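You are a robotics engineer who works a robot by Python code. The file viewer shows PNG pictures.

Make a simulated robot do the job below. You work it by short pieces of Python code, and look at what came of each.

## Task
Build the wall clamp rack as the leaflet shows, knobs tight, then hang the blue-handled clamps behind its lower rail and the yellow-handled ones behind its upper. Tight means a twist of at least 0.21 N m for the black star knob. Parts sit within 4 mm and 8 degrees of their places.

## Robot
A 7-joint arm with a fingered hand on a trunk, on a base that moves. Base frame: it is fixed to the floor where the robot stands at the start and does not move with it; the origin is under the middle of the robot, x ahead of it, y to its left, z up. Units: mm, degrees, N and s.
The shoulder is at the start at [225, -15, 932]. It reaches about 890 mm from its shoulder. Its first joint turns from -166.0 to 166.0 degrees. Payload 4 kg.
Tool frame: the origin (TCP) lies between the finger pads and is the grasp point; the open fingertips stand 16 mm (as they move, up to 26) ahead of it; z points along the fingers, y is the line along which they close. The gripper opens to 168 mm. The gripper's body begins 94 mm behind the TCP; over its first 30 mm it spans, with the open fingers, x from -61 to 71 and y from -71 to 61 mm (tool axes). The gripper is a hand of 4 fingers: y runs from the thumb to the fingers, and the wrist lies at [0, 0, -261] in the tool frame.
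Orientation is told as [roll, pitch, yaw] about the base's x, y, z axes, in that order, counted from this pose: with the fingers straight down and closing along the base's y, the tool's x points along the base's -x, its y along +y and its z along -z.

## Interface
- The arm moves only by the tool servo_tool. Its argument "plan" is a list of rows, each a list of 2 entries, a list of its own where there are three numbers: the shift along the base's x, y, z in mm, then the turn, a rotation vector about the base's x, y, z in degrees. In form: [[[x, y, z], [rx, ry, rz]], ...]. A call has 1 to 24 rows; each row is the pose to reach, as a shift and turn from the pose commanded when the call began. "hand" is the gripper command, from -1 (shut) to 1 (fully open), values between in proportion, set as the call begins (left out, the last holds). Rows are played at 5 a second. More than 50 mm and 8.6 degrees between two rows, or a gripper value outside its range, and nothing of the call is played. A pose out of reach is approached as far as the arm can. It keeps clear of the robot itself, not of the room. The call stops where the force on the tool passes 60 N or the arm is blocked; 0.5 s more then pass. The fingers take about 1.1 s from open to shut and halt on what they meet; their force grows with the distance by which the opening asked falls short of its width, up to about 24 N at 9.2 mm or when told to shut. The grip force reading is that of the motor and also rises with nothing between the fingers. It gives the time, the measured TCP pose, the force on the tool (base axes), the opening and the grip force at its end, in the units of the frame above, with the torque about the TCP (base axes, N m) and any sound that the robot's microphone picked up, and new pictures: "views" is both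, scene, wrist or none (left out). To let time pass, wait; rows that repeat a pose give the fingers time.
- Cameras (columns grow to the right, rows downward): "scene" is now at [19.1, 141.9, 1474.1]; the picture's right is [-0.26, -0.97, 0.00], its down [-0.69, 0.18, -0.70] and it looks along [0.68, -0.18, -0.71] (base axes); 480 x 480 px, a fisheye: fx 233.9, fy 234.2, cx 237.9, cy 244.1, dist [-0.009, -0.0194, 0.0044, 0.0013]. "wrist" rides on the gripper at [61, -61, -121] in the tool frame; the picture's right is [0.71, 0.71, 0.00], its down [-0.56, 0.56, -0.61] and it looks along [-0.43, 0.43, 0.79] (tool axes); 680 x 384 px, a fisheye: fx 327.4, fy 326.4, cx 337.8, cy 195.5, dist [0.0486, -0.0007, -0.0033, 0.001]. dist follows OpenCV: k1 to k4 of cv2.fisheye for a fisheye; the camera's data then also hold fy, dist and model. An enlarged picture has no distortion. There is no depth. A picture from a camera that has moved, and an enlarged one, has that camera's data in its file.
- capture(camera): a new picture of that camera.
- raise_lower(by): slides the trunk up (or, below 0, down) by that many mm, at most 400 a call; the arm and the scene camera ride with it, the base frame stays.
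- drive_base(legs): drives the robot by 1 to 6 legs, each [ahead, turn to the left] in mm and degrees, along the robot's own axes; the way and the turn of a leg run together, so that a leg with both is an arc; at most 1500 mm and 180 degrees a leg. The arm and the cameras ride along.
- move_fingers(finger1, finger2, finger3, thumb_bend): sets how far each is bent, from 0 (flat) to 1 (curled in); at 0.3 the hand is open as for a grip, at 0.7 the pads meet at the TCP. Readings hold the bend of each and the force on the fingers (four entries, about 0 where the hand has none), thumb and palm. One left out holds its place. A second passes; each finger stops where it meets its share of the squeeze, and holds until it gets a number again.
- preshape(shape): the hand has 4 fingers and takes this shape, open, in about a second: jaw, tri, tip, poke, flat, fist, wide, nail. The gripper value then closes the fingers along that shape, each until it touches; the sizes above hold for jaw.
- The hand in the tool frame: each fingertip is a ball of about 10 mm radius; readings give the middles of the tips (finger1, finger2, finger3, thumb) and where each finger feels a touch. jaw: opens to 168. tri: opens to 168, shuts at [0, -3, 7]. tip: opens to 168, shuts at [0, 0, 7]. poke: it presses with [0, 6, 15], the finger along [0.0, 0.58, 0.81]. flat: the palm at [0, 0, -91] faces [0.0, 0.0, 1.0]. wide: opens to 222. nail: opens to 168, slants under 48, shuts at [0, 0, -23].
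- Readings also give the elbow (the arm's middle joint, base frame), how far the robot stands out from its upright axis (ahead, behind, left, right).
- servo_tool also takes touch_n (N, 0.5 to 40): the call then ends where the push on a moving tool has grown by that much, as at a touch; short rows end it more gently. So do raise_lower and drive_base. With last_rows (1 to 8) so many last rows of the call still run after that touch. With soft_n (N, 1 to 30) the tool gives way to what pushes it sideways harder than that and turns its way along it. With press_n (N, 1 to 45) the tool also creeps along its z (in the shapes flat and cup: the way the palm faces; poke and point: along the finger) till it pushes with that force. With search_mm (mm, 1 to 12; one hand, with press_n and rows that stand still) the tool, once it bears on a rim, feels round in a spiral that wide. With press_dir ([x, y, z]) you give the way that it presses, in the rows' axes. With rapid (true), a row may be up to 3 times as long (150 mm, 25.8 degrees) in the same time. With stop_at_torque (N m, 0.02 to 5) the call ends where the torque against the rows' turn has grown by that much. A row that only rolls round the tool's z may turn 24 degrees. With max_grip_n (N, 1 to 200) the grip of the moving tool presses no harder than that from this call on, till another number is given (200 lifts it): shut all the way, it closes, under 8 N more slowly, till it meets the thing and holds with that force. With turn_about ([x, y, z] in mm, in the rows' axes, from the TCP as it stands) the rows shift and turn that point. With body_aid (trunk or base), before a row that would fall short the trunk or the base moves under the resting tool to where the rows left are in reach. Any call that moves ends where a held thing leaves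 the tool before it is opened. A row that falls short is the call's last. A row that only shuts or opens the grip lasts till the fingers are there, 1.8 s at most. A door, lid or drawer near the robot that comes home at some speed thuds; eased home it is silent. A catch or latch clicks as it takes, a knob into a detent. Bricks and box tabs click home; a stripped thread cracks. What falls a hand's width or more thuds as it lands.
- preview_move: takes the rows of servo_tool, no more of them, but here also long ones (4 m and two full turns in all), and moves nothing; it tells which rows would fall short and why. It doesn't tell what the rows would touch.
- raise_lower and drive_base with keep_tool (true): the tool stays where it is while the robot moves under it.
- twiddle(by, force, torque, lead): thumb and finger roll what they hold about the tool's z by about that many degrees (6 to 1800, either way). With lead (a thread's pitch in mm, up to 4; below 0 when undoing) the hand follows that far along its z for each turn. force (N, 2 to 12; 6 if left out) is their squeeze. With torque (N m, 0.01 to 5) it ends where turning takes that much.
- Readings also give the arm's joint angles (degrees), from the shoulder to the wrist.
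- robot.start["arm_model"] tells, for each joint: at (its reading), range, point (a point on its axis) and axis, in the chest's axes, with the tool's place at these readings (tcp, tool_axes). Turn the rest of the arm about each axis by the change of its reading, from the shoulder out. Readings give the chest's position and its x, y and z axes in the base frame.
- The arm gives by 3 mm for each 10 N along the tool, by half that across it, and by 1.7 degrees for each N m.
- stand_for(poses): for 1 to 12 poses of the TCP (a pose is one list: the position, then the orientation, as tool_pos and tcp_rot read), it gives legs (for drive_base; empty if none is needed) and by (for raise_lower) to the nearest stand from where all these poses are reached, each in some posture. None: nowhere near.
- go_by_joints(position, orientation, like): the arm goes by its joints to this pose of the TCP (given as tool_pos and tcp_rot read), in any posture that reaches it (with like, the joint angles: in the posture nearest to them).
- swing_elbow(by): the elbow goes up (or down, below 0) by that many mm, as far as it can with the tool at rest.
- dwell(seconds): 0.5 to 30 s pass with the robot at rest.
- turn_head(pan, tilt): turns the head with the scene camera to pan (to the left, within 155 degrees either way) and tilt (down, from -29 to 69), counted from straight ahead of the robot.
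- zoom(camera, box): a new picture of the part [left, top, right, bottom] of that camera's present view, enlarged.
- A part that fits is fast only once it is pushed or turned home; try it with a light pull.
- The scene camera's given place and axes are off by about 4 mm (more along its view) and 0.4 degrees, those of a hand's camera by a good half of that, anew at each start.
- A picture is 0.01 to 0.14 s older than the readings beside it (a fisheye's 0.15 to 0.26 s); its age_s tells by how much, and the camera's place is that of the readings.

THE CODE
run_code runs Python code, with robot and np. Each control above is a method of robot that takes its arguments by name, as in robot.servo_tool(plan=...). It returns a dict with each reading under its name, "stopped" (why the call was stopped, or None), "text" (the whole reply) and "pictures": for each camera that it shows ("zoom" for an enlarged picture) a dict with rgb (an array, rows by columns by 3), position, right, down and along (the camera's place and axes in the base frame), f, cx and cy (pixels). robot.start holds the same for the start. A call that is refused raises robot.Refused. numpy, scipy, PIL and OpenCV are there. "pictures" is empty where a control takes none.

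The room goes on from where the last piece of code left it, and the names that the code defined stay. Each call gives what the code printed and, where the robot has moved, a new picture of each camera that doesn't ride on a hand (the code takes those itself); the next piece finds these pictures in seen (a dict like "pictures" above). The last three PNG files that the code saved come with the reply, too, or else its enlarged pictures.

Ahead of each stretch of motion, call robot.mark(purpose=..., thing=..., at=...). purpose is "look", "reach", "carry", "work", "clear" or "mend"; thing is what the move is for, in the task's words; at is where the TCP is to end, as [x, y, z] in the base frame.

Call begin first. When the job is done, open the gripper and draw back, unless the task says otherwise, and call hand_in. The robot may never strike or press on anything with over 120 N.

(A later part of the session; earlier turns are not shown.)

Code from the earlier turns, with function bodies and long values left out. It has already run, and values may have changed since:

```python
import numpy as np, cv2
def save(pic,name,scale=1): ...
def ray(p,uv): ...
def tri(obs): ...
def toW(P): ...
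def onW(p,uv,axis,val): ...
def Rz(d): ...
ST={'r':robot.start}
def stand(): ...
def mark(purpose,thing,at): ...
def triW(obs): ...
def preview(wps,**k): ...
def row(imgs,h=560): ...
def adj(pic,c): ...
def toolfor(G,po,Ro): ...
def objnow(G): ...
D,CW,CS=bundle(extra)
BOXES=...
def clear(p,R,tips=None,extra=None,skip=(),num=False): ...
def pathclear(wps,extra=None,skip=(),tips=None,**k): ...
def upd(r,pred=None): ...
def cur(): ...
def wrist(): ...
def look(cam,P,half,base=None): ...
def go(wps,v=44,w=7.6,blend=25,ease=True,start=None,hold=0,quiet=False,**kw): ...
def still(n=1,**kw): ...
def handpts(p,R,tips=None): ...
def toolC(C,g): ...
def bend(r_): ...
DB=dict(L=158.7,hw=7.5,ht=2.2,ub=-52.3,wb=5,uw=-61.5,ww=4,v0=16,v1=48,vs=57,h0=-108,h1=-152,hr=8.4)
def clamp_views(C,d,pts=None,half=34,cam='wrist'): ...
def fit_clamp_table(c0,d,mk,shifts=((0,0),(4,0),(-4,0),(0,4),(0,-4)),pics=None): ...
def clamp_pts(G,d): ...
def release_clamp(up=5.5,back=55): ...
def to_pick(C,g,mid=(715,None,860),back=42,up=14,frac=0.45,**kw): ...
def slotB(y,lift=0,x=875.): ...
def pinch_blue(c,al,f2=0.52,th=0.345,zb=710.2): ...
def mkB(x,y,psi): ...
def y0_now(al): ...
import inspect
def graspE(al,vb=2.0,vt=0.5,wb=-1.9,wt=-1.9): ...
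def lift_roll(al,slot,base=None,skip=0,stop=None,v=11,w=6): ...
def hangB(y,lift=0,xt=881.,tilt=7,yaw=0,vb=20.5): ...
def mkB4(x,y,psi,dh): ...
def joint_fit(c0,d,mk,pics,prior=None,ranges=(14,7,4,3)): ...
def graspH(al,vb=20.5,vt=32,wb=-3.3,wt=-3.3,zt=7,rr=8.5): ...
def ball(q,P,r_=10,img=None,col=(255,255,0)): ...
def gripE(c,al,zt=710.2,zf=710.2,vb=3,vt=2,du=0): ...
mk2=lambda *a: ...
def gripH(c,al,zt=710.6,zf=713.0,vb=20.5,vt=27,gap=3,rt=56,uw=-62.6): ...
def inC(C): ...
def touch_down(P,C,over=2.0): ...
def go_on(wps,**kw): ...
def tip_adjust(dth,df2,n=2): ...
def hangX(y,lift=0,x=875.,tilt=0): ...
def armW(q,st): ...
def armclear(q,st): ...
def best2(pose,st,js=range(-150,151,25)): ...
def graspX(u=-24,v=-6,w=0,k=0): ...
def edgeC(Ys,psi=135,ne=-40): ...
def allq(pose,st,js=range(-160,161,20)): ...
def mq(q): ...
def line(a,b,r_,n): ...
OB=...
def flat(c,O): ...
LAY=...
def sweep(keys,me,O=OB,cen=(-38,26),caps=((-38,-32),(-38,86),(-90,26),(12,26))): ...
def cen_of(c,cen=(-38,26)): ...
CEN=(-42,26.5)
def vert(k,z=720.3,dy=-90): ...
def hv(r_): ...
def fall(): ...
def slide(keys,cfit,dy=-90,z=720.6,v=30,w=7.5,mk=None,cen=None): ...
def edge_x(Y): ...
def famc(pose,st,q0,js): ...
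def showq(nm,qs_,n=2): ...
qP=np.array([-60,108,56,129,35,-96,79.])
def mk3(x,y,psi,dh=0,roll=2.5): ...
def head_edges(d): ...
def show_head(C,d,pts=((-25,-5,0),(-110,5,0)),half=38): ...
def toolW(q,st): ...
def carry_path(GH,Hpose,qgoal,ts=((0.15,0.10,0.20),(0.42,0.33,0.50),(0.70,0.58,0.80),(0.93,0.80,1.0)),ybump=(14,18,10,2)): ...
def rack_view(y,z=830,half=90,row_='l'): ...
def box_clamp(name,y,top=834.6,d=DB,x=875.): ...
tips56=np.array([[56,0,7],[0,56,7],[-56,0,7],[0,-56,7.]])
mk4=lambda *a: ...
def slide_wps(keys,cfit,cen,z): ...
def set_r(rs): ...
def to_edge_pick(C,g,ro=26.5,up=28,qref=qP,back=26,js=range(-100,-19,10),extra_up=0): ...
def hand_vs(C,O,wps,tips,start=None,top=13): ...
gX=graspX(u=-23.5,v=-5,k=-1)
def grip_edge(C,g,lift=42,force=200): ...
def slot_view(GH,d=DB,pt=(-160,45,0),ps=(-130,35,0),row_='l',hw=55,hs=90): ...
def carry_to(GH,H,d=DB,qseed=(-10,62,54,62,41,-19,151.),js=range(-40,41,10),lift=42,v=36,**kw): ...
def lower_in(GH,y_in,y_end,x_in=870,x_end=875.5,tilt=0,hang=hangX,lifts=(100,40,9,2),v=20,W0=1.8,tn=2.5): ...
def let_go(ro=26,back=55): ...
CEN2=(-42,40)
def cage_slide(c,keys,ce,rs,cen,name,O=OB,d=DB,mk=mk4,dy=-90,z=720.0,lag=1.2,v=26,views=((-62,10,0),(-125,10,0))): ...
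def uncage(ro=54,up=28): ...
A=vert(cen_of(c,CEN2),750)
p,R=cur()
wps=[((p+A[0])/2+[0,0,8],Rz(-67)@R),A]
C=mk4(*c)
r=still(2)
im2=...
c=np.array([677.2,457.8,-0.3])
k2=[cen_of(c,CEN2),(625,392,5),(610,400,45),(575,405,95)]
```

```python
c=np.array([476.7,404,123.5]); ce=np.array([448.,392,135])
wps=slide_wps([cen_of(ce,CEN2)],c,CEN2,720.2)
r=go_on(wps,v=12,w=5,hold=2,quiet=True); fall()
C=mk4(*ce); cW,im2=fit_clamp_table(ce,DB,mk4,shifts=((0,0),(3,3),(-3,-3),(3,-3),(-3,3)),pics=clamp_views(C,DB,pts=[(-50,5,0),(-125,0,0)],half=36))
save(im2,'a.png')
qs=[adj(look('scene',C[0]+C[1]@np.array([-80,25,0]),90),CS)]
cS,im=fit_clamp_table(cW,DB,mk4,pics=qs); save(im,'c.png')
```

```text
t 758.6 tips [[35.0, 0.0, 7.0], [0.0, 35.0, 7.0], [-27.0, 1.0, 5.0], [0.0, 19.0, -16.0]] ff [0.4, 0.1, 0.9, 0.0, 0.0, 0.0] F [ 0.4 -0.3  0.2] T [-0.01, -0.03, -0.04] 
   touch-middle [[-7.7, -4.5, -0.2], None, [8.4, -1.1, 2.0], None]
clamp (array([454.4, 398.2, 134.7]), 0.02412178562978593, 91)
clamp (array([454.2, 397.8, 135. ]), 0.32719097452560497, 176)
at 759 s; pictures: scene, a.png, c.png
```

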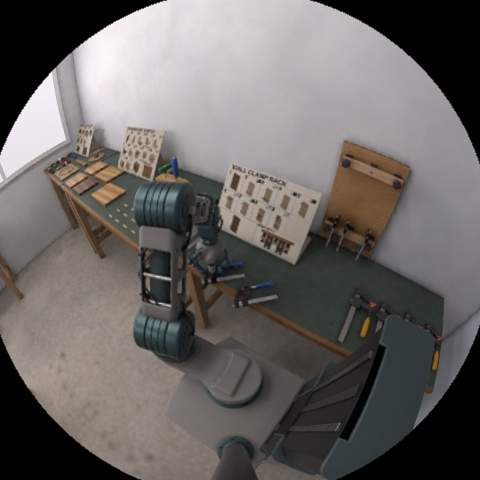

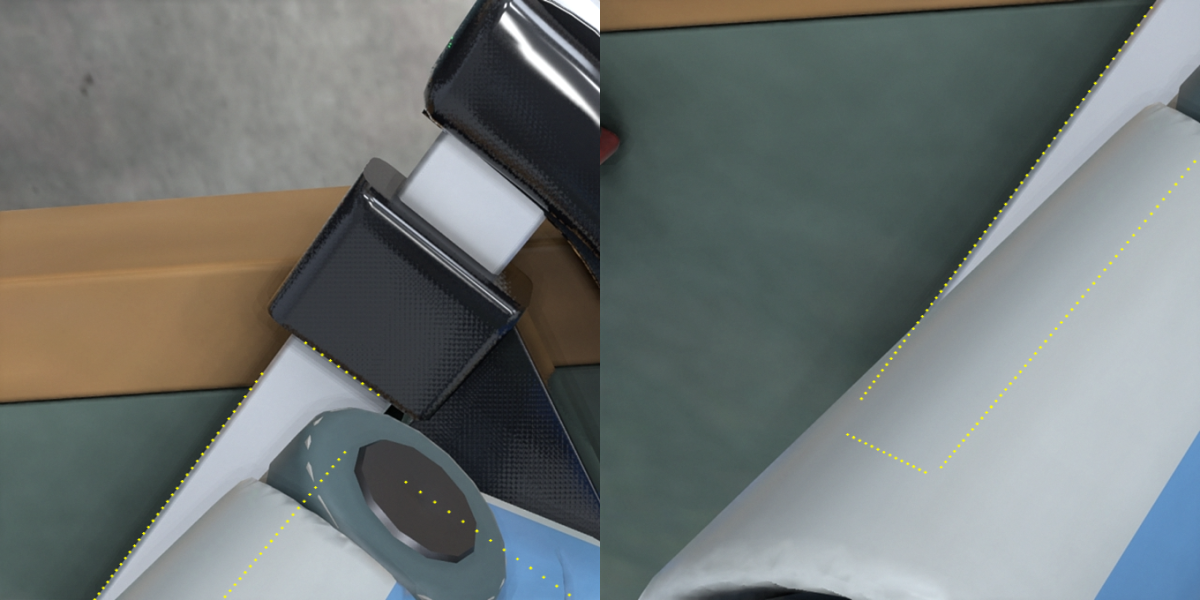

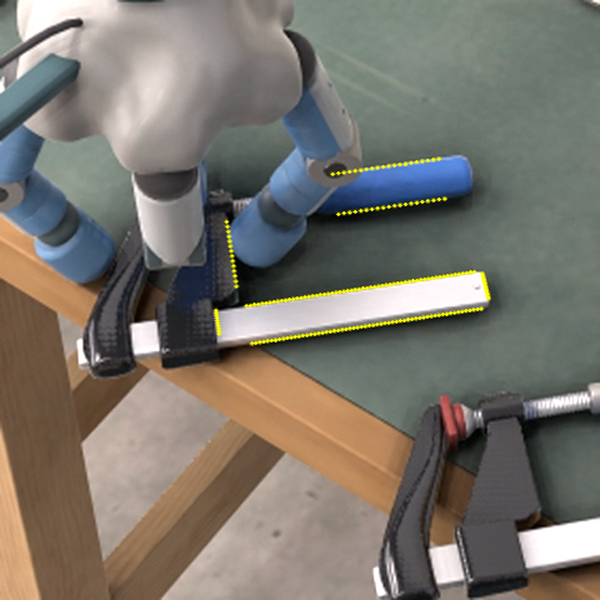

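```python
p,R=cur(); r=go_on([(p+[-13.5,0,0],R)],v=7,hold=2,quiet=True); fall()
C=mk4(441,398,135); qs=[adj(look('scene',C[0]+C[1]@np.array([-80,25,0]),90),CS)]
cS,im=fit_clamp_table((441,398,135),DB,mk4,pics=qs); LAY['B2']=(tuple(cS),OB)
if 438.5<cS[0]<443:
    p,R=cur(); mark('clear','clamp',p+[0,0,30]); r=set_r((39,39,33,None)); r=go_on([(p+[0,0,30],R)],v=14,quiet=True)
    c=np.array(LAY['B1'][0])+[0,1,0]; A=vert(cen_of(c,CEN),750); A=(A[0]+[-6,0,0],A[1]); p,R=cur()
    wps=[((p+A[0])/2+[0,0,8],Rz(-67)@R),A]; b=pathclear(wps,tips=tips56); pv=preview(wps)
    mark('reach','blue-handled clamp',vert(cen_of(c,CEN))[0])
    r=go(wps,hand=hv(53),hold=2,quiet=True); print(r['joint angles']); fall()
    C=mk4(*c)
    cW,im2=fit_clamp_table(c,DB,mk4,shifts=((0,0),(3,3),(-3,-3),(3,-3),(-3,3)),pics=clamp_views(C,DB,pts=[(-62,10,0),(-125,10,0)],half=36))
    save(im2,'a.png'); save(wrist()['rgb'],'b.png')
```

```text
(resumed)
t 761.3 tips [[36.0, -0.0, 6.0], [0.0, 35.0, 7.0], [-28.0, 0.0, 7.0], [0.0, 19.0, -16.0]] ff [0.2, 0.5, 1.2, 0.1, 0.0, 0.0] F [ 0.8 -0.1  0.6] T [-0.0, -0.01, 0.04] 
   touch-middle [None, [-3.2, -8.3, 1.4], [7.6, -1.9, 0.1], None]
clamp (array([441.2, 392.2, 140.7]), 0.13008179159029382, 173)
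clear: leaf 24@1.0 table 31@0.0 board 216@1.0 knL 373@0.7 railL 381@0.7
19 rows; every row is in reach
fingertips at the last pose, as now bent (base frame): [[617.0, 622.0, 744.0], [584.0, 578.0, 744.0], [546.0, 612.0, 743.0], [581.0, 599.0, 766.0]]
[10.0, 45.3, 50.9, 61.0, 1.0, 68.0, 123.6]
t 767.9 tips [[52.0, 0.0, 7.0], [0.0, 52.0, 8.0], [-54.0, -0.0, 7.0], [-0.0, -52.0, 6.0]] ff [0.0, 0.1, 0.1, 0.0, 0.0, 0.0] F [ 0.2 -0.   0.2] T [-0.01, -0.04, -0.01] 
clamp (array([705.1, 556.6,   0.4]), 0.1578485639693439, 112)
at 768 s; pictures: scene, a.png, b.png
```

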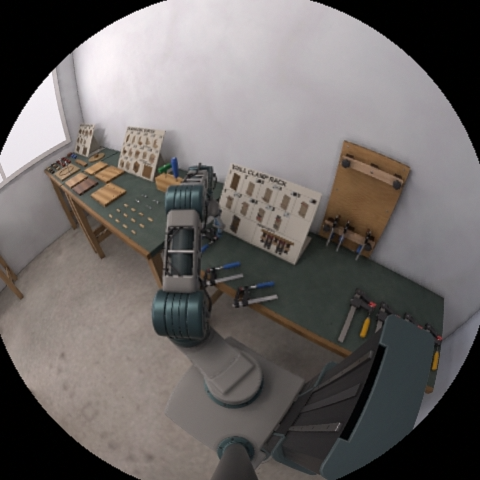

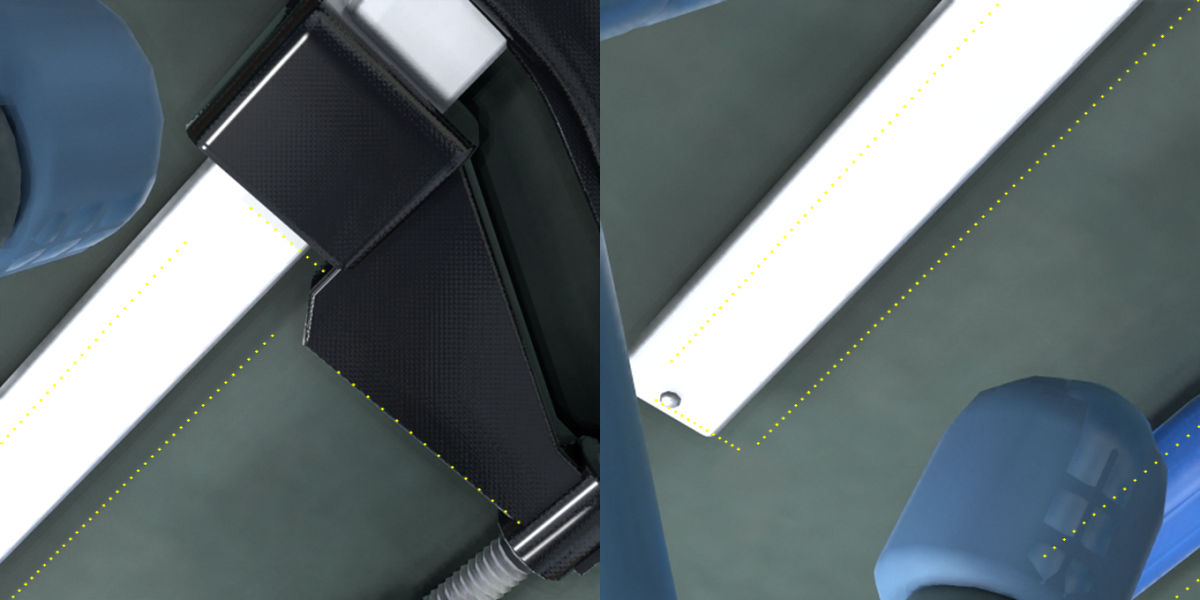

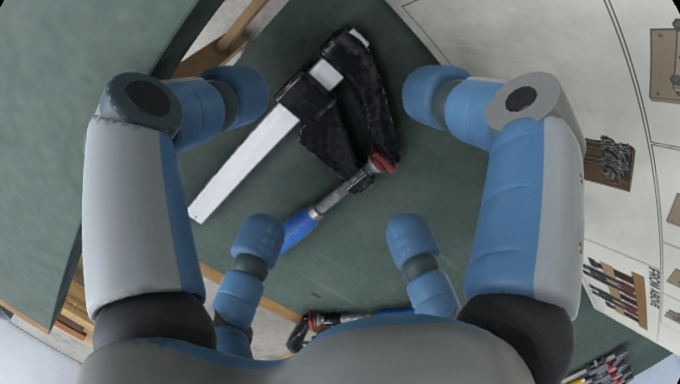

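```python
C=mk4(705.1,561.5,0.4)
cW,im2=fit_clamp_table((705.1,561.5,0.4),DB,mk4,shifts=((0,0),(1,1)),pics=clamp_views(C,DB,pts=[(-62,10,0),(-125,10,0)],half=36))
qw=wrist(); qs=adj(look('scene',np.array([540,650,760.]),160),CS)
save(im2,'a.png'); save(row([cv2.resize(qw['rgb'][:, :340],None,fx=2,fy=2,interpolation=cv2.INTER_CUBIC),cv2.resize(qs['rgb'],(768,768),interpolation=cv2.INTER_CUBIC)],768),'b.png'); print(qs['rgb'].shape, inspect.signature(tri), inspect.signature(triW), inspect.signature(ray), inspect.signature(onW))
```

```text
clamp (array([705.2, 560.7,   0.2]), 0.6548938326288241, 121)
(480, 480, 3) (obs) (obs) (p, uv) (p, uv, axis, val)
at 768 s; pictures: a.png, b.png
```

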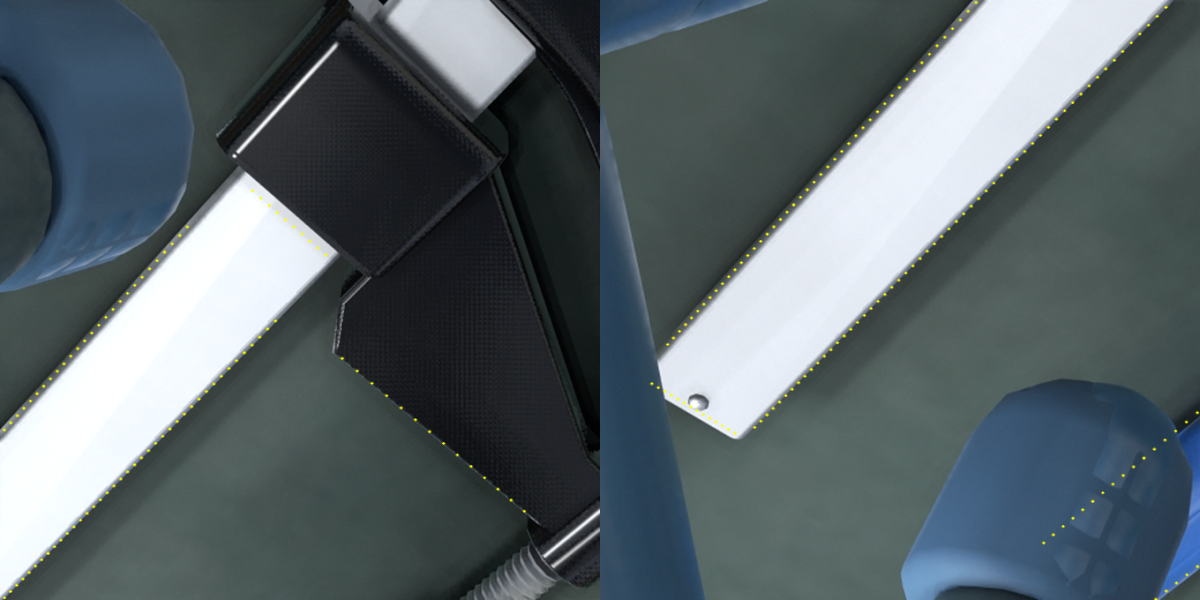

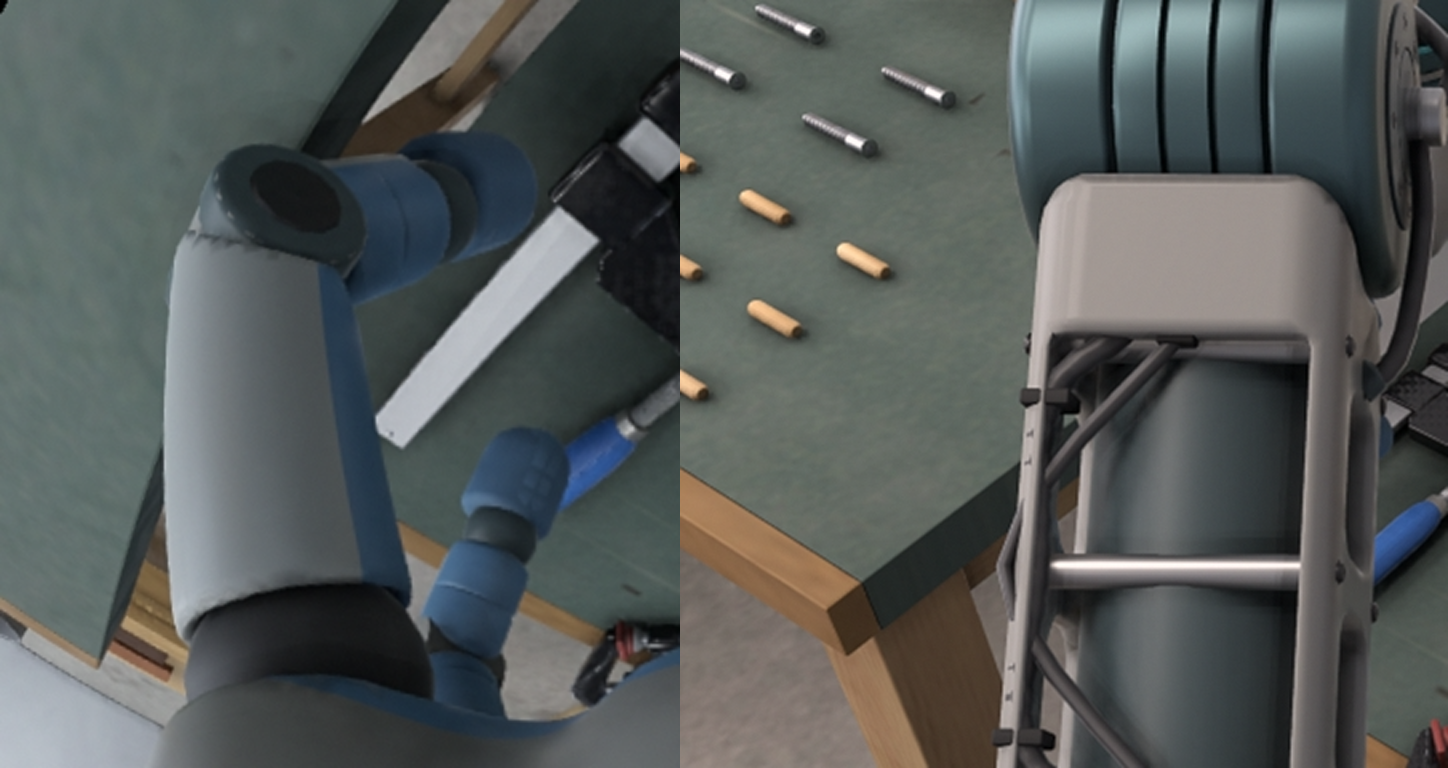

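```python
uw=(100/2,658/2); us=((862-680)*480/768,583*480/768)
print(triW([(qw,uw),(qs,us)]))
P_=triW([(qw,uw),(qs,us)]); P_=np.array(P_[0] if isinstance(P_,tuple) else P_); zt2=P_[2]
for uv in ((395/2,2/2),(305/2,145/2),(162/2,450/2)): print(onW(qw,uv,2,zt2))
print(onW(qs,((1020-680)*480/768,462*480/768),2,zt2))
print(toW(qw['position']),cur()[0])
```

```text
(array([396.8, 613.7, 779.1]), array([0.7, 0.7]))
[688.6 615.8 779.1]
[662.1 615.3 779.1]
[571.9 614.7 779.1]
[480.9 613.4 779.1]
[717.4 592.5 870.5] [658.2 532.4 750.5]
at 768 s; pictures: none, as the robot has not moved
```

```python
BOXES['bench2']=((378,613.5,740),(963,1900,780))
c=cW.copy(); k0=cen_of(c,CEN2); p,R=cur()
r=go([vert(k0,748)],v=12,quiet=True); r=set_r((41,41,36,65)); r=still(1); fall()
print(clear(*vert(k0,720)))
caps4b=((-42,78),(-75,40),(-4,40),(-42,-24))
k1=[k0,(635,512,8),(615,520,45),(575,524,95)]; ce=(441,526,135)
sweep(k1+[cen_of(ce,CEN2)],'B1',cen=CEN2,caps=caps4b); print(cen_of(ce,CEN2))
b=pathclear([vert(k) for k in k1+[cen_of(ce,CEN2)]],tips=np.array([[34,0,7],[0,34,7],[-29,0,7],[0,-60,7.]]))
```

```text
t 770.1 tips [[41.0, 0.0, 7.0], [0.0, 41.0, 7.0], [-36.0, 0.0, 6.0], [-0.0, -66.0, 7.0]] ff [0.1, 0.0, 0.1, 0.0, 0.1, 0.1] F [0.  0.2 0. ] T [-0.01, -0.01, -0.03] 
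bench2 1 table 2 leaf 15
sweep: B2 4 leaf 17 B3 130
(np.float64(498.9827560572969), np.float64(524.5857864376269), 135)
clear: table 2@1.0 bench2 4@0.0 leaf 23@0.0 board 219@0.0 knL 393@0.0
at 770 s; pictures: scene
```

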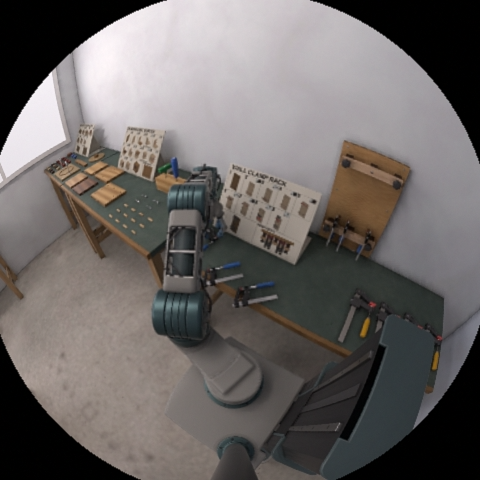

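```python
for k1,ce in (([k0,(640,514,8),(628,522,45),(615,526,95),(560,528,125)],(441,530,135)),([k0,(640,516,8),(635,524,45),(625,528,90),(580,530,120)],(441,532,135))):
    sweep(k1+[cen_of(ce,CEN2)],'B1',cen=CEN2,caps=caps4b)
    b=pathclear([vert(k) for k in k1[1:]+[cen_of(ce,CEN2)]],start=vert(k0),tips=np.array([[34,0,7],[0,34,7],[-29,0,7],[0,-60,7.]]))
```

```text
sweep: leaf 17 B2 18 B3 145
clear: table 2@1.0 bench2 5@0.0 leaf 23@0.0 board 226@0.0 knL 395@0.0
sweep: leaf 17 B2 20 B3 147
clear: table 2@1.0 bench2 4@0.0 leaf 23@0.0 board 226@0.0 knL 396@0.0
at 770 s; pictures: none, as the robot has not moved
```

```python
k1=[k0,(640,514,8),(628,522,45),(615,526,95),(560,528,125)]; ce=np.array([441.,530,135])
P=vert(k0,720); P=(P[0]+[0,-1.5,0],P[1]); mark('reach','blue-handled clamp',P[0])
r=go([P],v=5,quiet=True,hold=1,touch_n=2.5); fall(); print(cur()[0]-P[0])
if not r['stopped']:
    r=set_r((33.5,32.5,29,61.5)); r=still(1); fall()
    if max(r['finger forces'])<4.5:
        wps=slide_wps(k1[1:]+[cen_of(ce,CEN2)],c,CEN2,720.3); pv=preview(wps,v=24,blend=20)
        mark('carry','blue-handled clamp',wps[-1][0]); r=go(wps,v=24,blend=20,hold=2,quiet=True); fall(); print(r['joint angles'])
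        C=mk4(*ce); cW,im2=fit_clamp_table(ce,DB,mk4,shifts=((0,0),(3,3),(-3,-3),(3,-3),(-3,3)),pics=clamp_views(C,DB,pts=[(-62,10,0),(-125,10,0)],half=36)); save(im2,'a.png'); save(wrist()['rgb'],'b.png')
```

```text
t 771.9 tips [[41.0, 0.0, 7.0], [0.0, 41.0, 7.0], [-36.0, 0.0, 6.0], [-0.0, -66.0, 7.0]] ff [0.0, 0.1, 0.0, 0.0, 0.1, 0.0] F [ 0.4  0.5 -0.5] T [-0.02, 0.01, 0.0] 
[-0.5  0.5  0.2]
t 773.9 tips [[34.0, 0.0, 6.0], [1.0, 33.0, 6.0], [-29.0, 0.0, 7.0], [-1.0, -62.0, 6.0]] ff [0.6, 0.1, 0.0, 0.1, 0.5, 0.0] F [ 0.6 -0.2 -0. ] T [0.01, -0.0, -0.01] 
   touch-middle [[-6.9, -4.3, 2.4], None, None, [0.3, 7.9, 2.3]]
21 rows; every row is in reach
fingertips at the last pose, as now bent (base frame): [[395.0, 612.0, 714.0], [443.0, 617.0, 714.0], [446.0, 573.0, 713.0], [385.0, 542.0, 713.0]]
t 778.6 tips [[34.0, 0.0, 7.0], [1.0, 33.0, 6.0], [-29.0, 0.0, 7.0], [-1.0, -62.0, 6.0]] ff [1.6, 2.1, 1.7, 0.0, 1.9, 0.0] F [ 0.4 -0.2  0.5] T [-0.0, -0.02, 0.02] 
   touch-middle [[-5.9, -4.6, 2.8], [0.4, -8.8, 0.7], [7.6, 1.4, 2.2], [0.6, 7.1, 2.8]]
[-5.6, 53.1, 33.7, 98.2, -0.1, 48.3, -2.5]
clamp (array([440.1, 533.7, 130.1]), 0.5752775172956655, 97)
at 779 s; pictures: scene, a.png, b.png
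```

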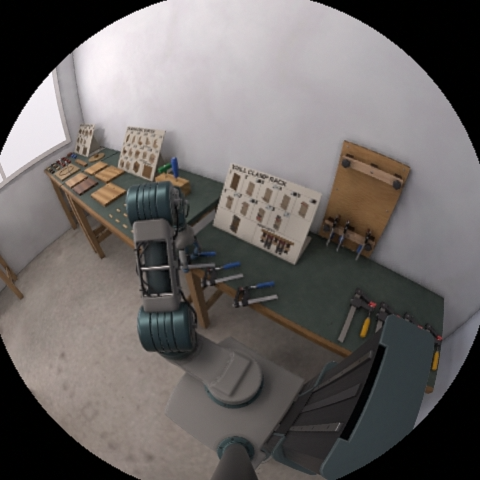

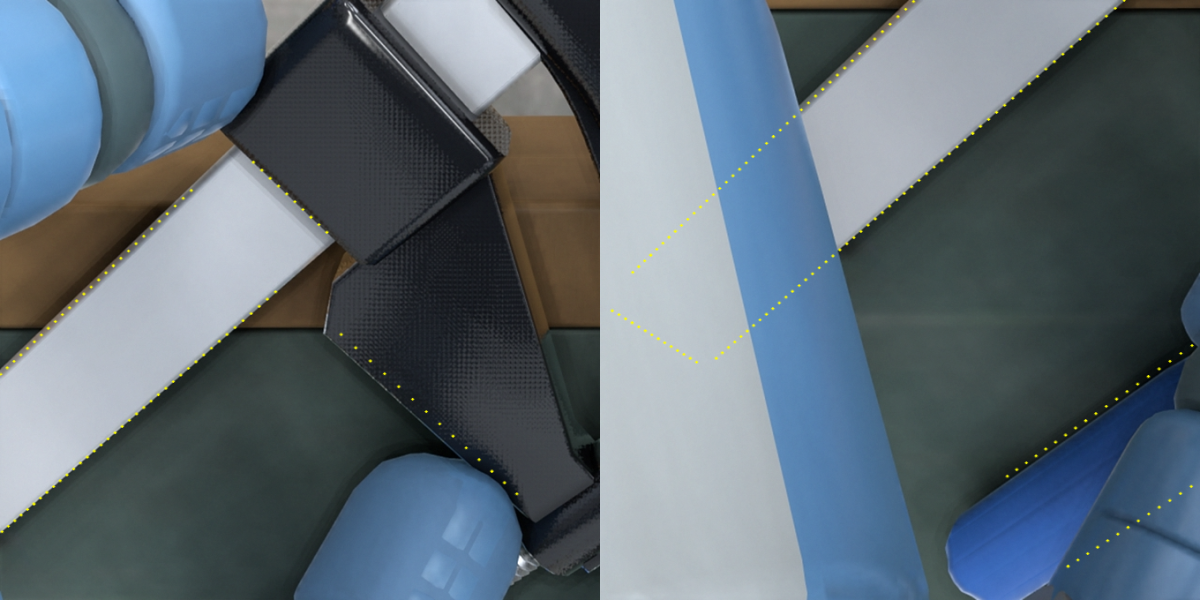

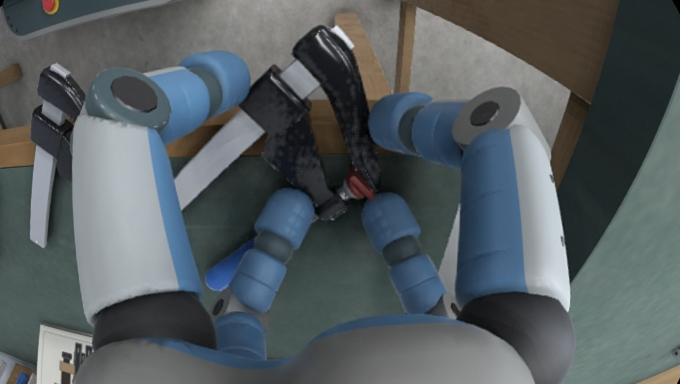

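```python
p,R=cur(); r=go_on([(p+[3,0,0],R)],v=3,quiet=True)
p,R=cur(); mark('clear','clamp',p+[0,0,28]); r=set_r((39,38,34,67)); r=still(1)
C=mk4(443.5,533,130.1); cW,im2=fit_clamp_table((443.5,533,130.1),DB,mk4,shifts=((0,0),(1,1),(-1,-1)),pics=clamp_views(C,DB,pts=[(-62,10,0),(-125,10,0)],half=36))
c=cW.copy(); LAY['B1']=(tuple(c),OB); C=mk3(*c,dh=-0.5,roll=1.5); Pk=toolC(C,gX); S0=(p+[0,0,27],R)
wps,q1=to_edge_pick(C,gX); print(q1.round(),mq(q1)); t27=tips56*[27/56,27/56,1]
hand_vs(C,OB,wps,t27,start=S0); hand_vs(mk4(*LAY['B2'][0]),OB,wps+[Pk],t27,start=S0); b=pathclear(wps+[Pk],start=S0,tips=tips56*[40/56,40/56,1],skip=('table',)); pv=preview([S0]+wps+[Pk],v=30,blend=15)
```

```text
clamp (array([443.6, 530.7, 130.2]), 0.6770667727112589, 104)
[ -70.  118.   74.  116.  -10. -101.   34.] 13.560088406801043
hand from clamp 14, bench 23
hand from clamp 21, bench 3
clear: table -57@1.0 bench2 29@0.0 leaf 187@0.0 board 404@0.0 knL 478@0.0
18 rows; every row is in reach
fingertips at the last pose, as now bent (base frame): [[359.0, 585.0, 733.0], [399.0, 548.0, 734.0], [398.0, 550.0, 681.0], [345.0, 600.0, 657.0]]
at 781 s; pictures: scene, 1867_zoom.png, 1869_zoom.png
```

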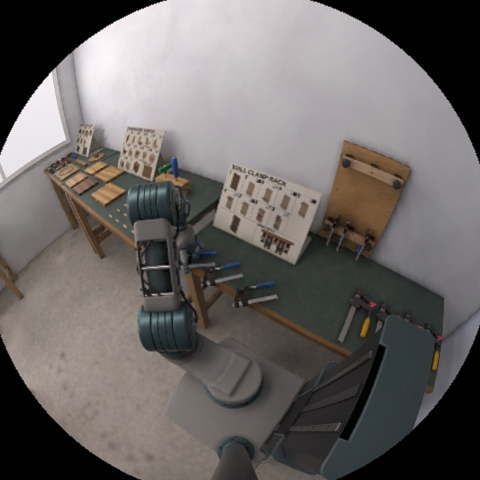

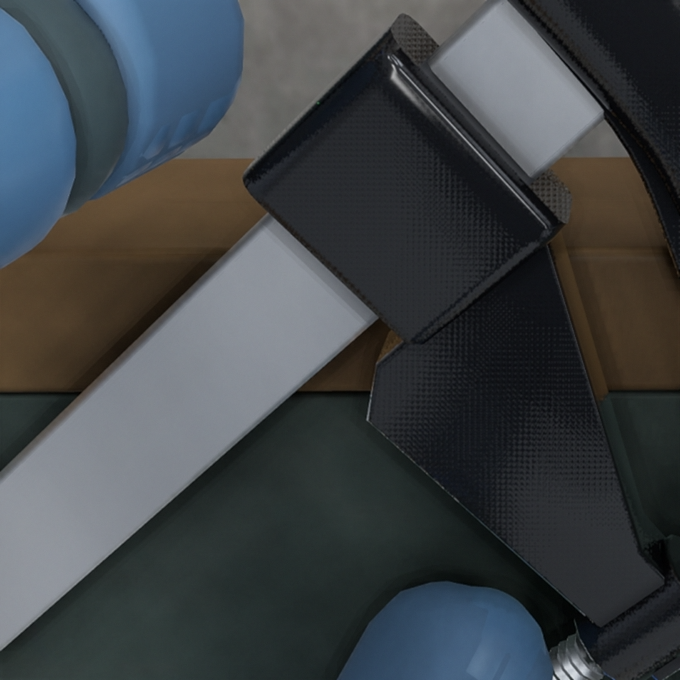

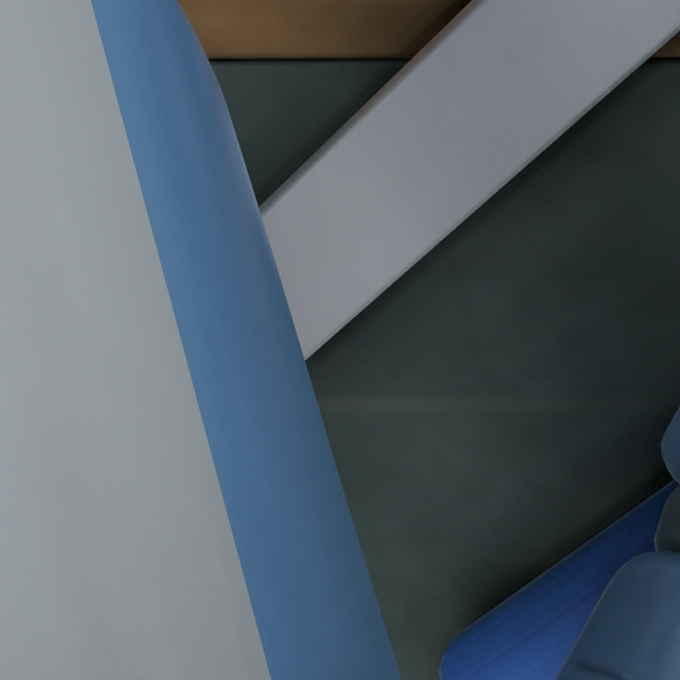

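```python
import inspect
mark('clear','blue-handled clamp',S0[0]); r=go_on([S0],v=12,quiet=True); fall()
if not r['stopped']:
    mark('reach','blue-handled clamp',Pk[0]); r=go(wps,v=30,blend=15,hand=hv(26.5),hold=2,quiet=True); fall(); print(r['joint angles'],(cur()[0]-wps[-1][0]).round(1))
    save(show_head(C,DB),'a.png'); save(wrist()['rgb'],'b.png')
```

```text
t 782.5 tips [[39.0, -0.0, 7.0], [-0.0, 40.0, 6.0], [-34.0, 1.0, 6.0], [-0.0, -70.0, 7.0]] ff [0.0, 0.0, 0.0, 0.1, 0.1, 0.1] F [ 0.7 -0.3 -0.6] T [0.0, 0.0, 0.01] 
t 786.2 tips [[26.0, -1.0, 6.0], [-0.0, 25.0, 6.0], [-26.0, -0.0, 7.0], [-0.0, -26.0, 7.0]] ff [0.0, 0.1, 0.1, 0.1, 0.0, 0.1] F [0.3 0.4 0. ] T [-0.0, -0.01, 0.0] 
[-78.4, 125.6, 75.1, 110.6, -19.2, -97.5, 25.0] [0.1 0.9 1.2]
at 786 s; pictures: scene, a.png, b.png
```

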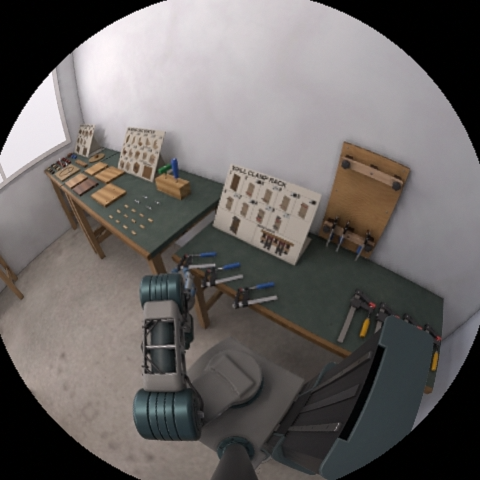

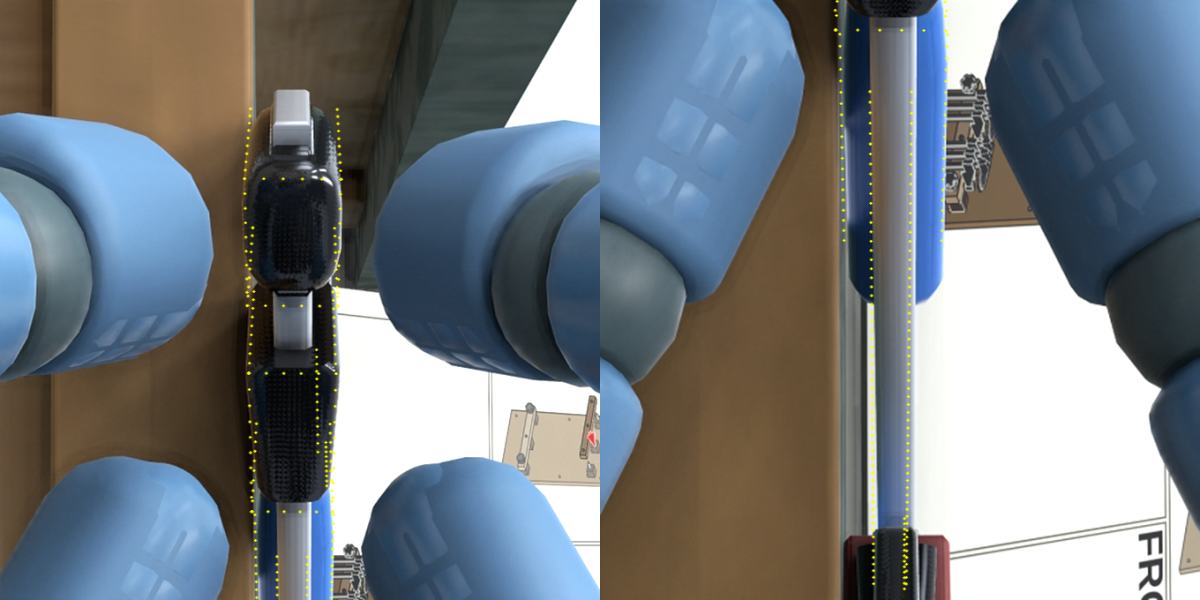

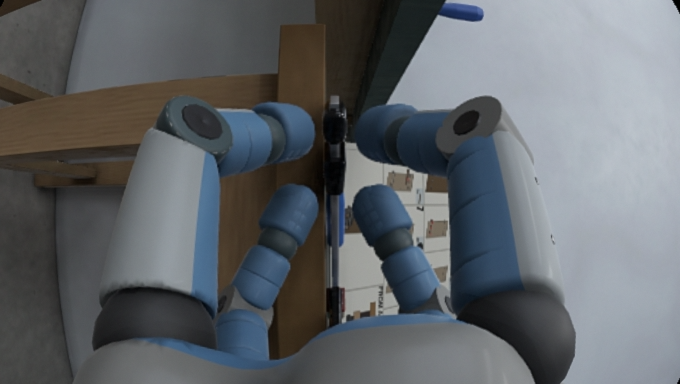

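```python
GH=grip_edge(C,gX); print(GH is not None, ST['r']['joint angles'], stand())
save(show_head(objnow(GH) if GH is not None else C,DB),'a.png')
```

```text
err [0.2 0.3 0. ] 
t 789.7 tips [[17.0, 0.0, 6.0], [0.0, 18.0, 6.0], [-16.0, -0.0, 6.0], [-1.0, -16.0, 5.0]] ff [23.4, 21.8, 23.3, 0.1, 21.5, 0.0] F [0.3 0.4 0.2] T [0.05, -0.03, -0.01] 
   touch-middle [[-4.0, -4.6, 0.7], [-3.8, -3.3, 0.2], [4.3, 3.7, 0.9], [5.1, 4.4, 0.2]]
True [-75.4, 123.8, 75.6, 106.5, -19.3, -93.8, 25.2] (np.float64(209.6015711516463), np.float64(24.82702903614035), 89.8, np.float64(951.1))
at 790 s; pictures: scene, a.png
```

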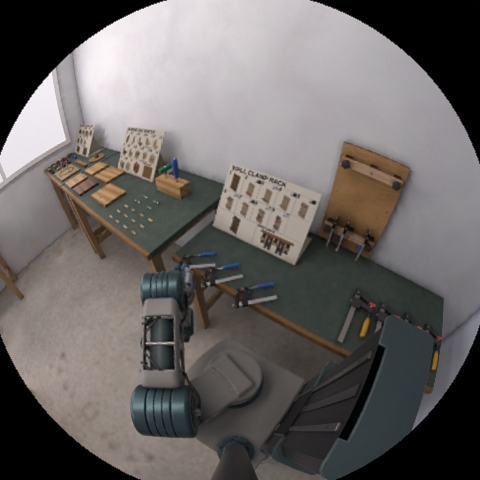

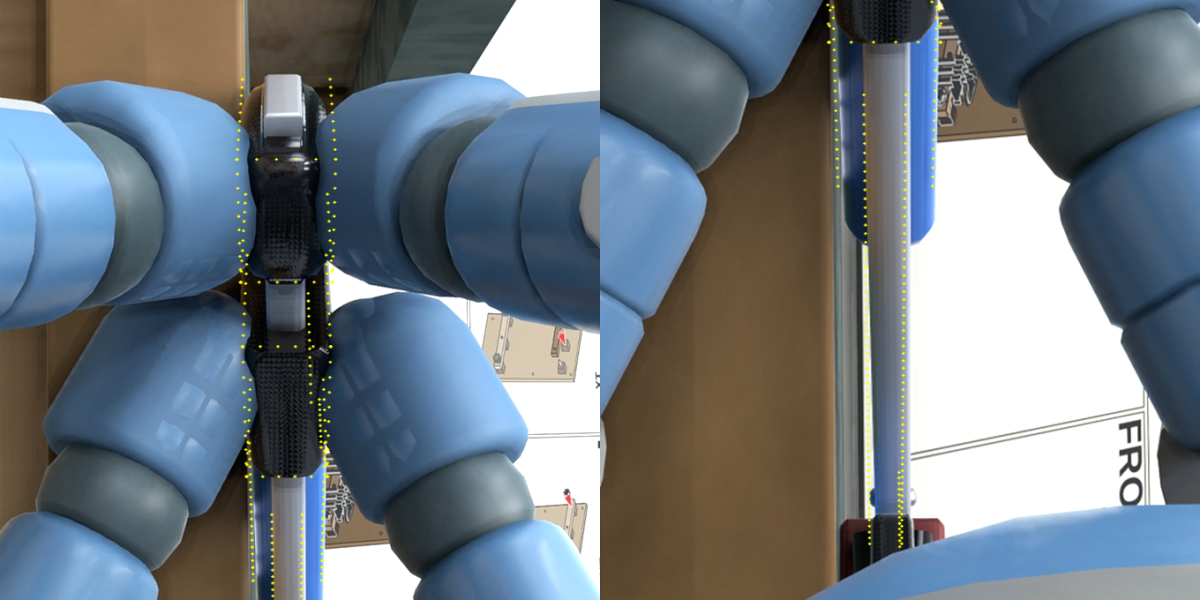

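```python
H=toolfor(GH,*hangX(-27,114,869)); print(H[0].round(1))
Hs=toolfor(GH,*hangX(-22,0,875.5))
st=stand()
for yc in (25,-40,-110,-150):
    s=(st[0],yc,st[2],st[3]); print(yc)
    for nm,P_ in (('H',H),('seat',Hs)):
        showq(nm,famc(P_,s,np.array([-60,70,50,70,35,-25,150.]),range(-110,41,10)),3)
C2=mk3(*LAY['B2'][0],dh=-0.5,roll=1.5); Pk2=toolC(C2,gX)
for yc in (-80,-110,-150,-190):
    s=(st[0],yc,st[2],st[3]); showq('B2 %d'%yc,famc(Pk2,s,qP,range(-110,-19,10)),3)
```

```text
[856.1 -27.1 987.7]
25
   H 24:[30, 109, 37, 97, -59, -27, 98] | 21:[40, 101, 33, 106, -63, -28, 93] | 17:[20, 117, 42, 88, -55, -25, 103]
   seat -42:[40, 80, 70, 84, 127, -129, 269] | -52:[30, 92, 78, 60, 136, -140, 284]
-40
   H 28:[30, 102, 30, 110, -55, -35, 96] | 25:[40, 93, 26, 118, -59, -36, 91] | 24:[20, 110, 34, 102, -51, -33, 101]
   seat 22:[20, 110, 54, 97, -61, -42, 85] | 17:[10, 118, 57, 89, -55, -40, 93] | 16:[30, 102, 52, 105, -68, -43, 76]
-110
   H 34:[20, 100, 27, 113, -43, -41, 104] | 26:[10, 108, 31, 105, -38, -39, 108] | 26:[30, 91, 23, 121, -46, -43, 99]
   seat 26:[10, 109, 52, 100, -50, -50, 93] | 25:[20, 101, 50, 108, -58, -52, 83] | 18:[0, 116, 54, 92, -42, -48, 101]
-150
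   H 33:[10, 102, 28, 109, -31, -43, 113] | 29:[20, 93, 24, 117, -34, -45, 109] | 25:[0, 110, 32, 101, -27, -40, 117]
   seat 32:[10, 103, 49, 105, -44, -56, 97] | 30:[20, 95, 48, 112, -53, -58, 86] | 24:[0, 110, 51, 97, -36, -53, 105]
   B2 -80 10:[-70, 119, 79, 110, 45, -104, 89] | 9:[-80, 126, 80, 105, 48, -99, 92] | 4:[-60, 113, 79, 115, 43, -110, 86]
   B2 -110 16:[-70, 115, 79, 106, 42, -99, 86] | 13:[-80, 121, 80, 100, 48, -93, 92] | 10:[-60, 108, 78, 112, 39, -105, 82]
   B2 -150 23:[-70, 110, 79, 101, 40, -92, 84] | 17:[-60, 103, 77, 108, 33, -98, 77] | 11:[-50, 95, 76, 114, 28, -103, 72]
   B2 -190 24:[-60, 99, 77, 102, 26, -91, 71] | 18:[-50, 91, 75, 109, 20, -97, 65] | 12:[-40, 82, 75, 115, 16, -102, 60]
at 790 s; pictures: none, as the robot has not moved
```

```python
p,R=cur(); q0=np.array(ST['r']['joint angles']); q1=np.array([10,102,28,109,-31,-43,113.]); st=stand()
w1=[(p+[0,0,45],R),(p+[25,-25,120],toolW(q0+(q1-q0)*0.13,st)[1])]
pathclear(w1,extra=clamp_pts(GH,DB),start=(p+[0,0,30],R)); print(preview(w1,v=26,blend=14)['text'][:120])
P_,rad=handpts(*w1[-1]); print('lowest',(P_[:,2]-rad).min(), (w1[-1][0]+clamp_pts(GH,DB)[:,:3]@w1[-1][1].T)[:,2].min())
```

```text
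clear: table -11@0.0 bench2 69@0.0 leaf 139@0.0 board 350@0.9 knL 395@0.9
7 rows; every row is in reach
fingertips at the last pose, as now bent (base frame): [[402.0, 551.0, 839.0], [418.0, 533.0, 834.0], [414.0, 538.0, 811.0], [398.0, 554.0, 816.0]]
every row is in reach
fingertips at the last pose, as now bent (base frame): [[402.0, 551.0, 839.0], [418.0, 533.0, 834.
lowest 769.8662858380467 797.7777063829116
at 790 s; pictures: scene
```

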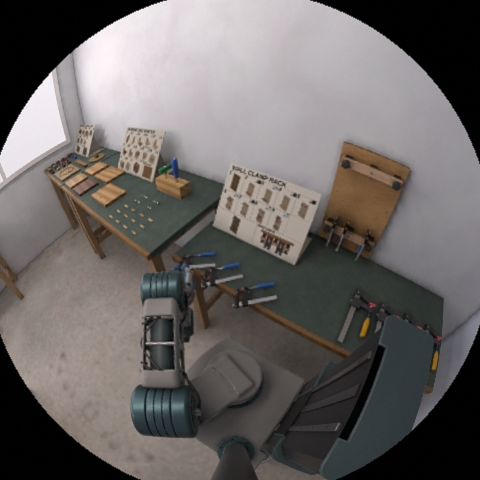

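```python
mark('carry','blue-handled clamp',H[0]); r=go(w1,v=26,blend=14,quiet=True); fall()
if not r['stopped'] and min(r['finger forces'][i] for i in (0,1,2,4))>5:
    r=upd(robot.drive_base(legs=[[-175,0]])); fall(); print(stand(),cur()[0].round(1))
    save(show_head(objnow(GH),DB),'a.png')
    wps,ok=carry_to(GH,H,qseed=(10,102,28,109,-31,-43,113.),lift=0.5); print(ok)
```

```text
t 791.5 tips [[17.0, 0.0, 6.0], [0.0, 18.0, 6.0], [-16.0, -0.0, 6.0], [-1.0, -16.0, 5.0]] ff [25.0, 23.1, 27.6, 0.0, 22.3, 0.0] F [-0.2  0.5 -2.2] T [0.07, 0.09, 0.06] 
   touch-middle [[-3.4, -4.7, 0.9], [-4.0, -3.5, -0.2], [4.5, 4.3, 0.3], [4.9, 3.9, -0.3]]
t 793.6 tips [[17.0, 0.0, 6.0], [0.0, 18.0, 6.0], [-16.0, -0.0, 6.0], [-1.0, -16.0, 5.0]] ff [24.7, 23.6, 28.1, 0.0, 22.1, 0.0] F [-0.1 -1.1 -2.7] T [0.02, 0.14, 0.03] 
   touch-middle [[-4.4, -4.5, -0.3], [-4.1, -3.5, -0.2], [4.1, 4.9, 0.2], [4.8, 4.1, 1.1]]
(np.float64(209.4721917135059), np.float64(-150.72123572589308), 89.89999999999999, np.float64(951.4)) [473.3 303.7 823.6]
goal 29 [ 10. 105.  23. 118. -37. -44. 107.]
clear: board 11@1.0 c2 12@0.8 railL 12@0.9 spM 14@0.9 lM 26@0.9
17 rows; every row is in reach
fingertips at the last pose, as now bent (base frame): [[859.0, 80.0, 1000.0], [859.0, 80.0, 975.0], [856.0, 103.0, 977.0], [855.0, 103.0, 999.0]]
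True
at 794 s; pictures: scene, a.png
```

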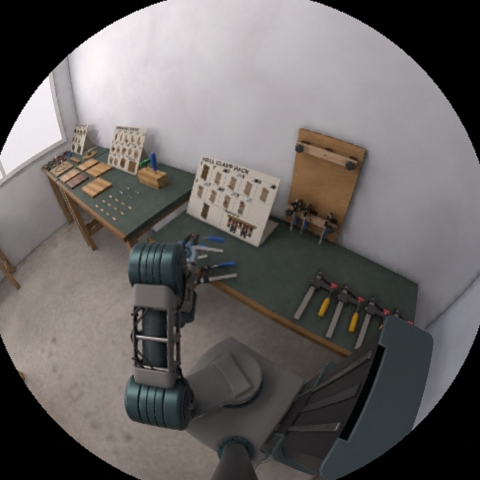

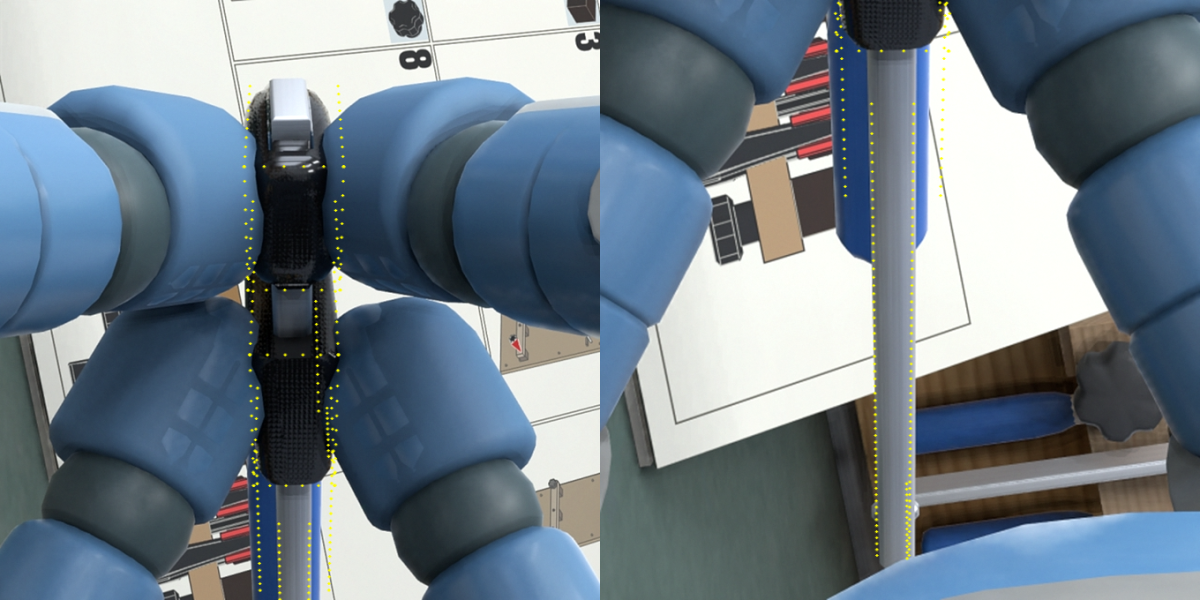

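```python
wps,ok=carry_to(GH,H,qseed=(10,102,28,109,-31,-43,113.),lift=0.5,ts=((0.15,0.12,0.28),(0.42,0.35,0.62),(0.70,0.60,0.92),(0.93,0.80,1.04)),ybump=(10,10,0,-4)); print(ok)
if ok:
    r=go(wps[1:],v=36,w=7.5,blend=14,hold=2,quiet=True); fall(); print(r['joint angles'],(cur()[0]-H[0]).round(1)); slot_view(GH)
```

```text
goal 29 [ 10. 105.  23. 118. -37. -44. 107.]
clear: board 11@1.0 railL 13@1.0 spM 15@1.0 c2 17@0.8 lM 30@0.9
17 rows; every row is in reach
fingertips at the last pose, as now bent (base frame): [[859.0, 80.0, 1000.0], [859.0, 80.0, 975.0], [856.0, 103.0, 977.0], [855.0, 103.0, 999.0]]
True
t 797.9 tips [[17.0, 0.0, 6.0], [0.0, 18.0, 6.0], [-16.0, -0.0, 6.0], [-1.0, -16.0, 5.0]] ff [26.9, 28.3, 31.0, 0.1, 24.2, 0.1] F [ 0.2 -0.1 -1.9] T [0.03, 0.09, -0.02] 
   touch-middle [[-5.3, -3.4, 0.4], [-4.2, -3.9, 0.1], [4.4, 3.5, -0.8], [5.2, 4.1, 0.4]]
[17.7, 95.2, 24.9, 115.3, -34.4, -45.0, 109.4] [-0.1 -0.6 -0.5]
at 798 s; pictures: scene, a.png
```

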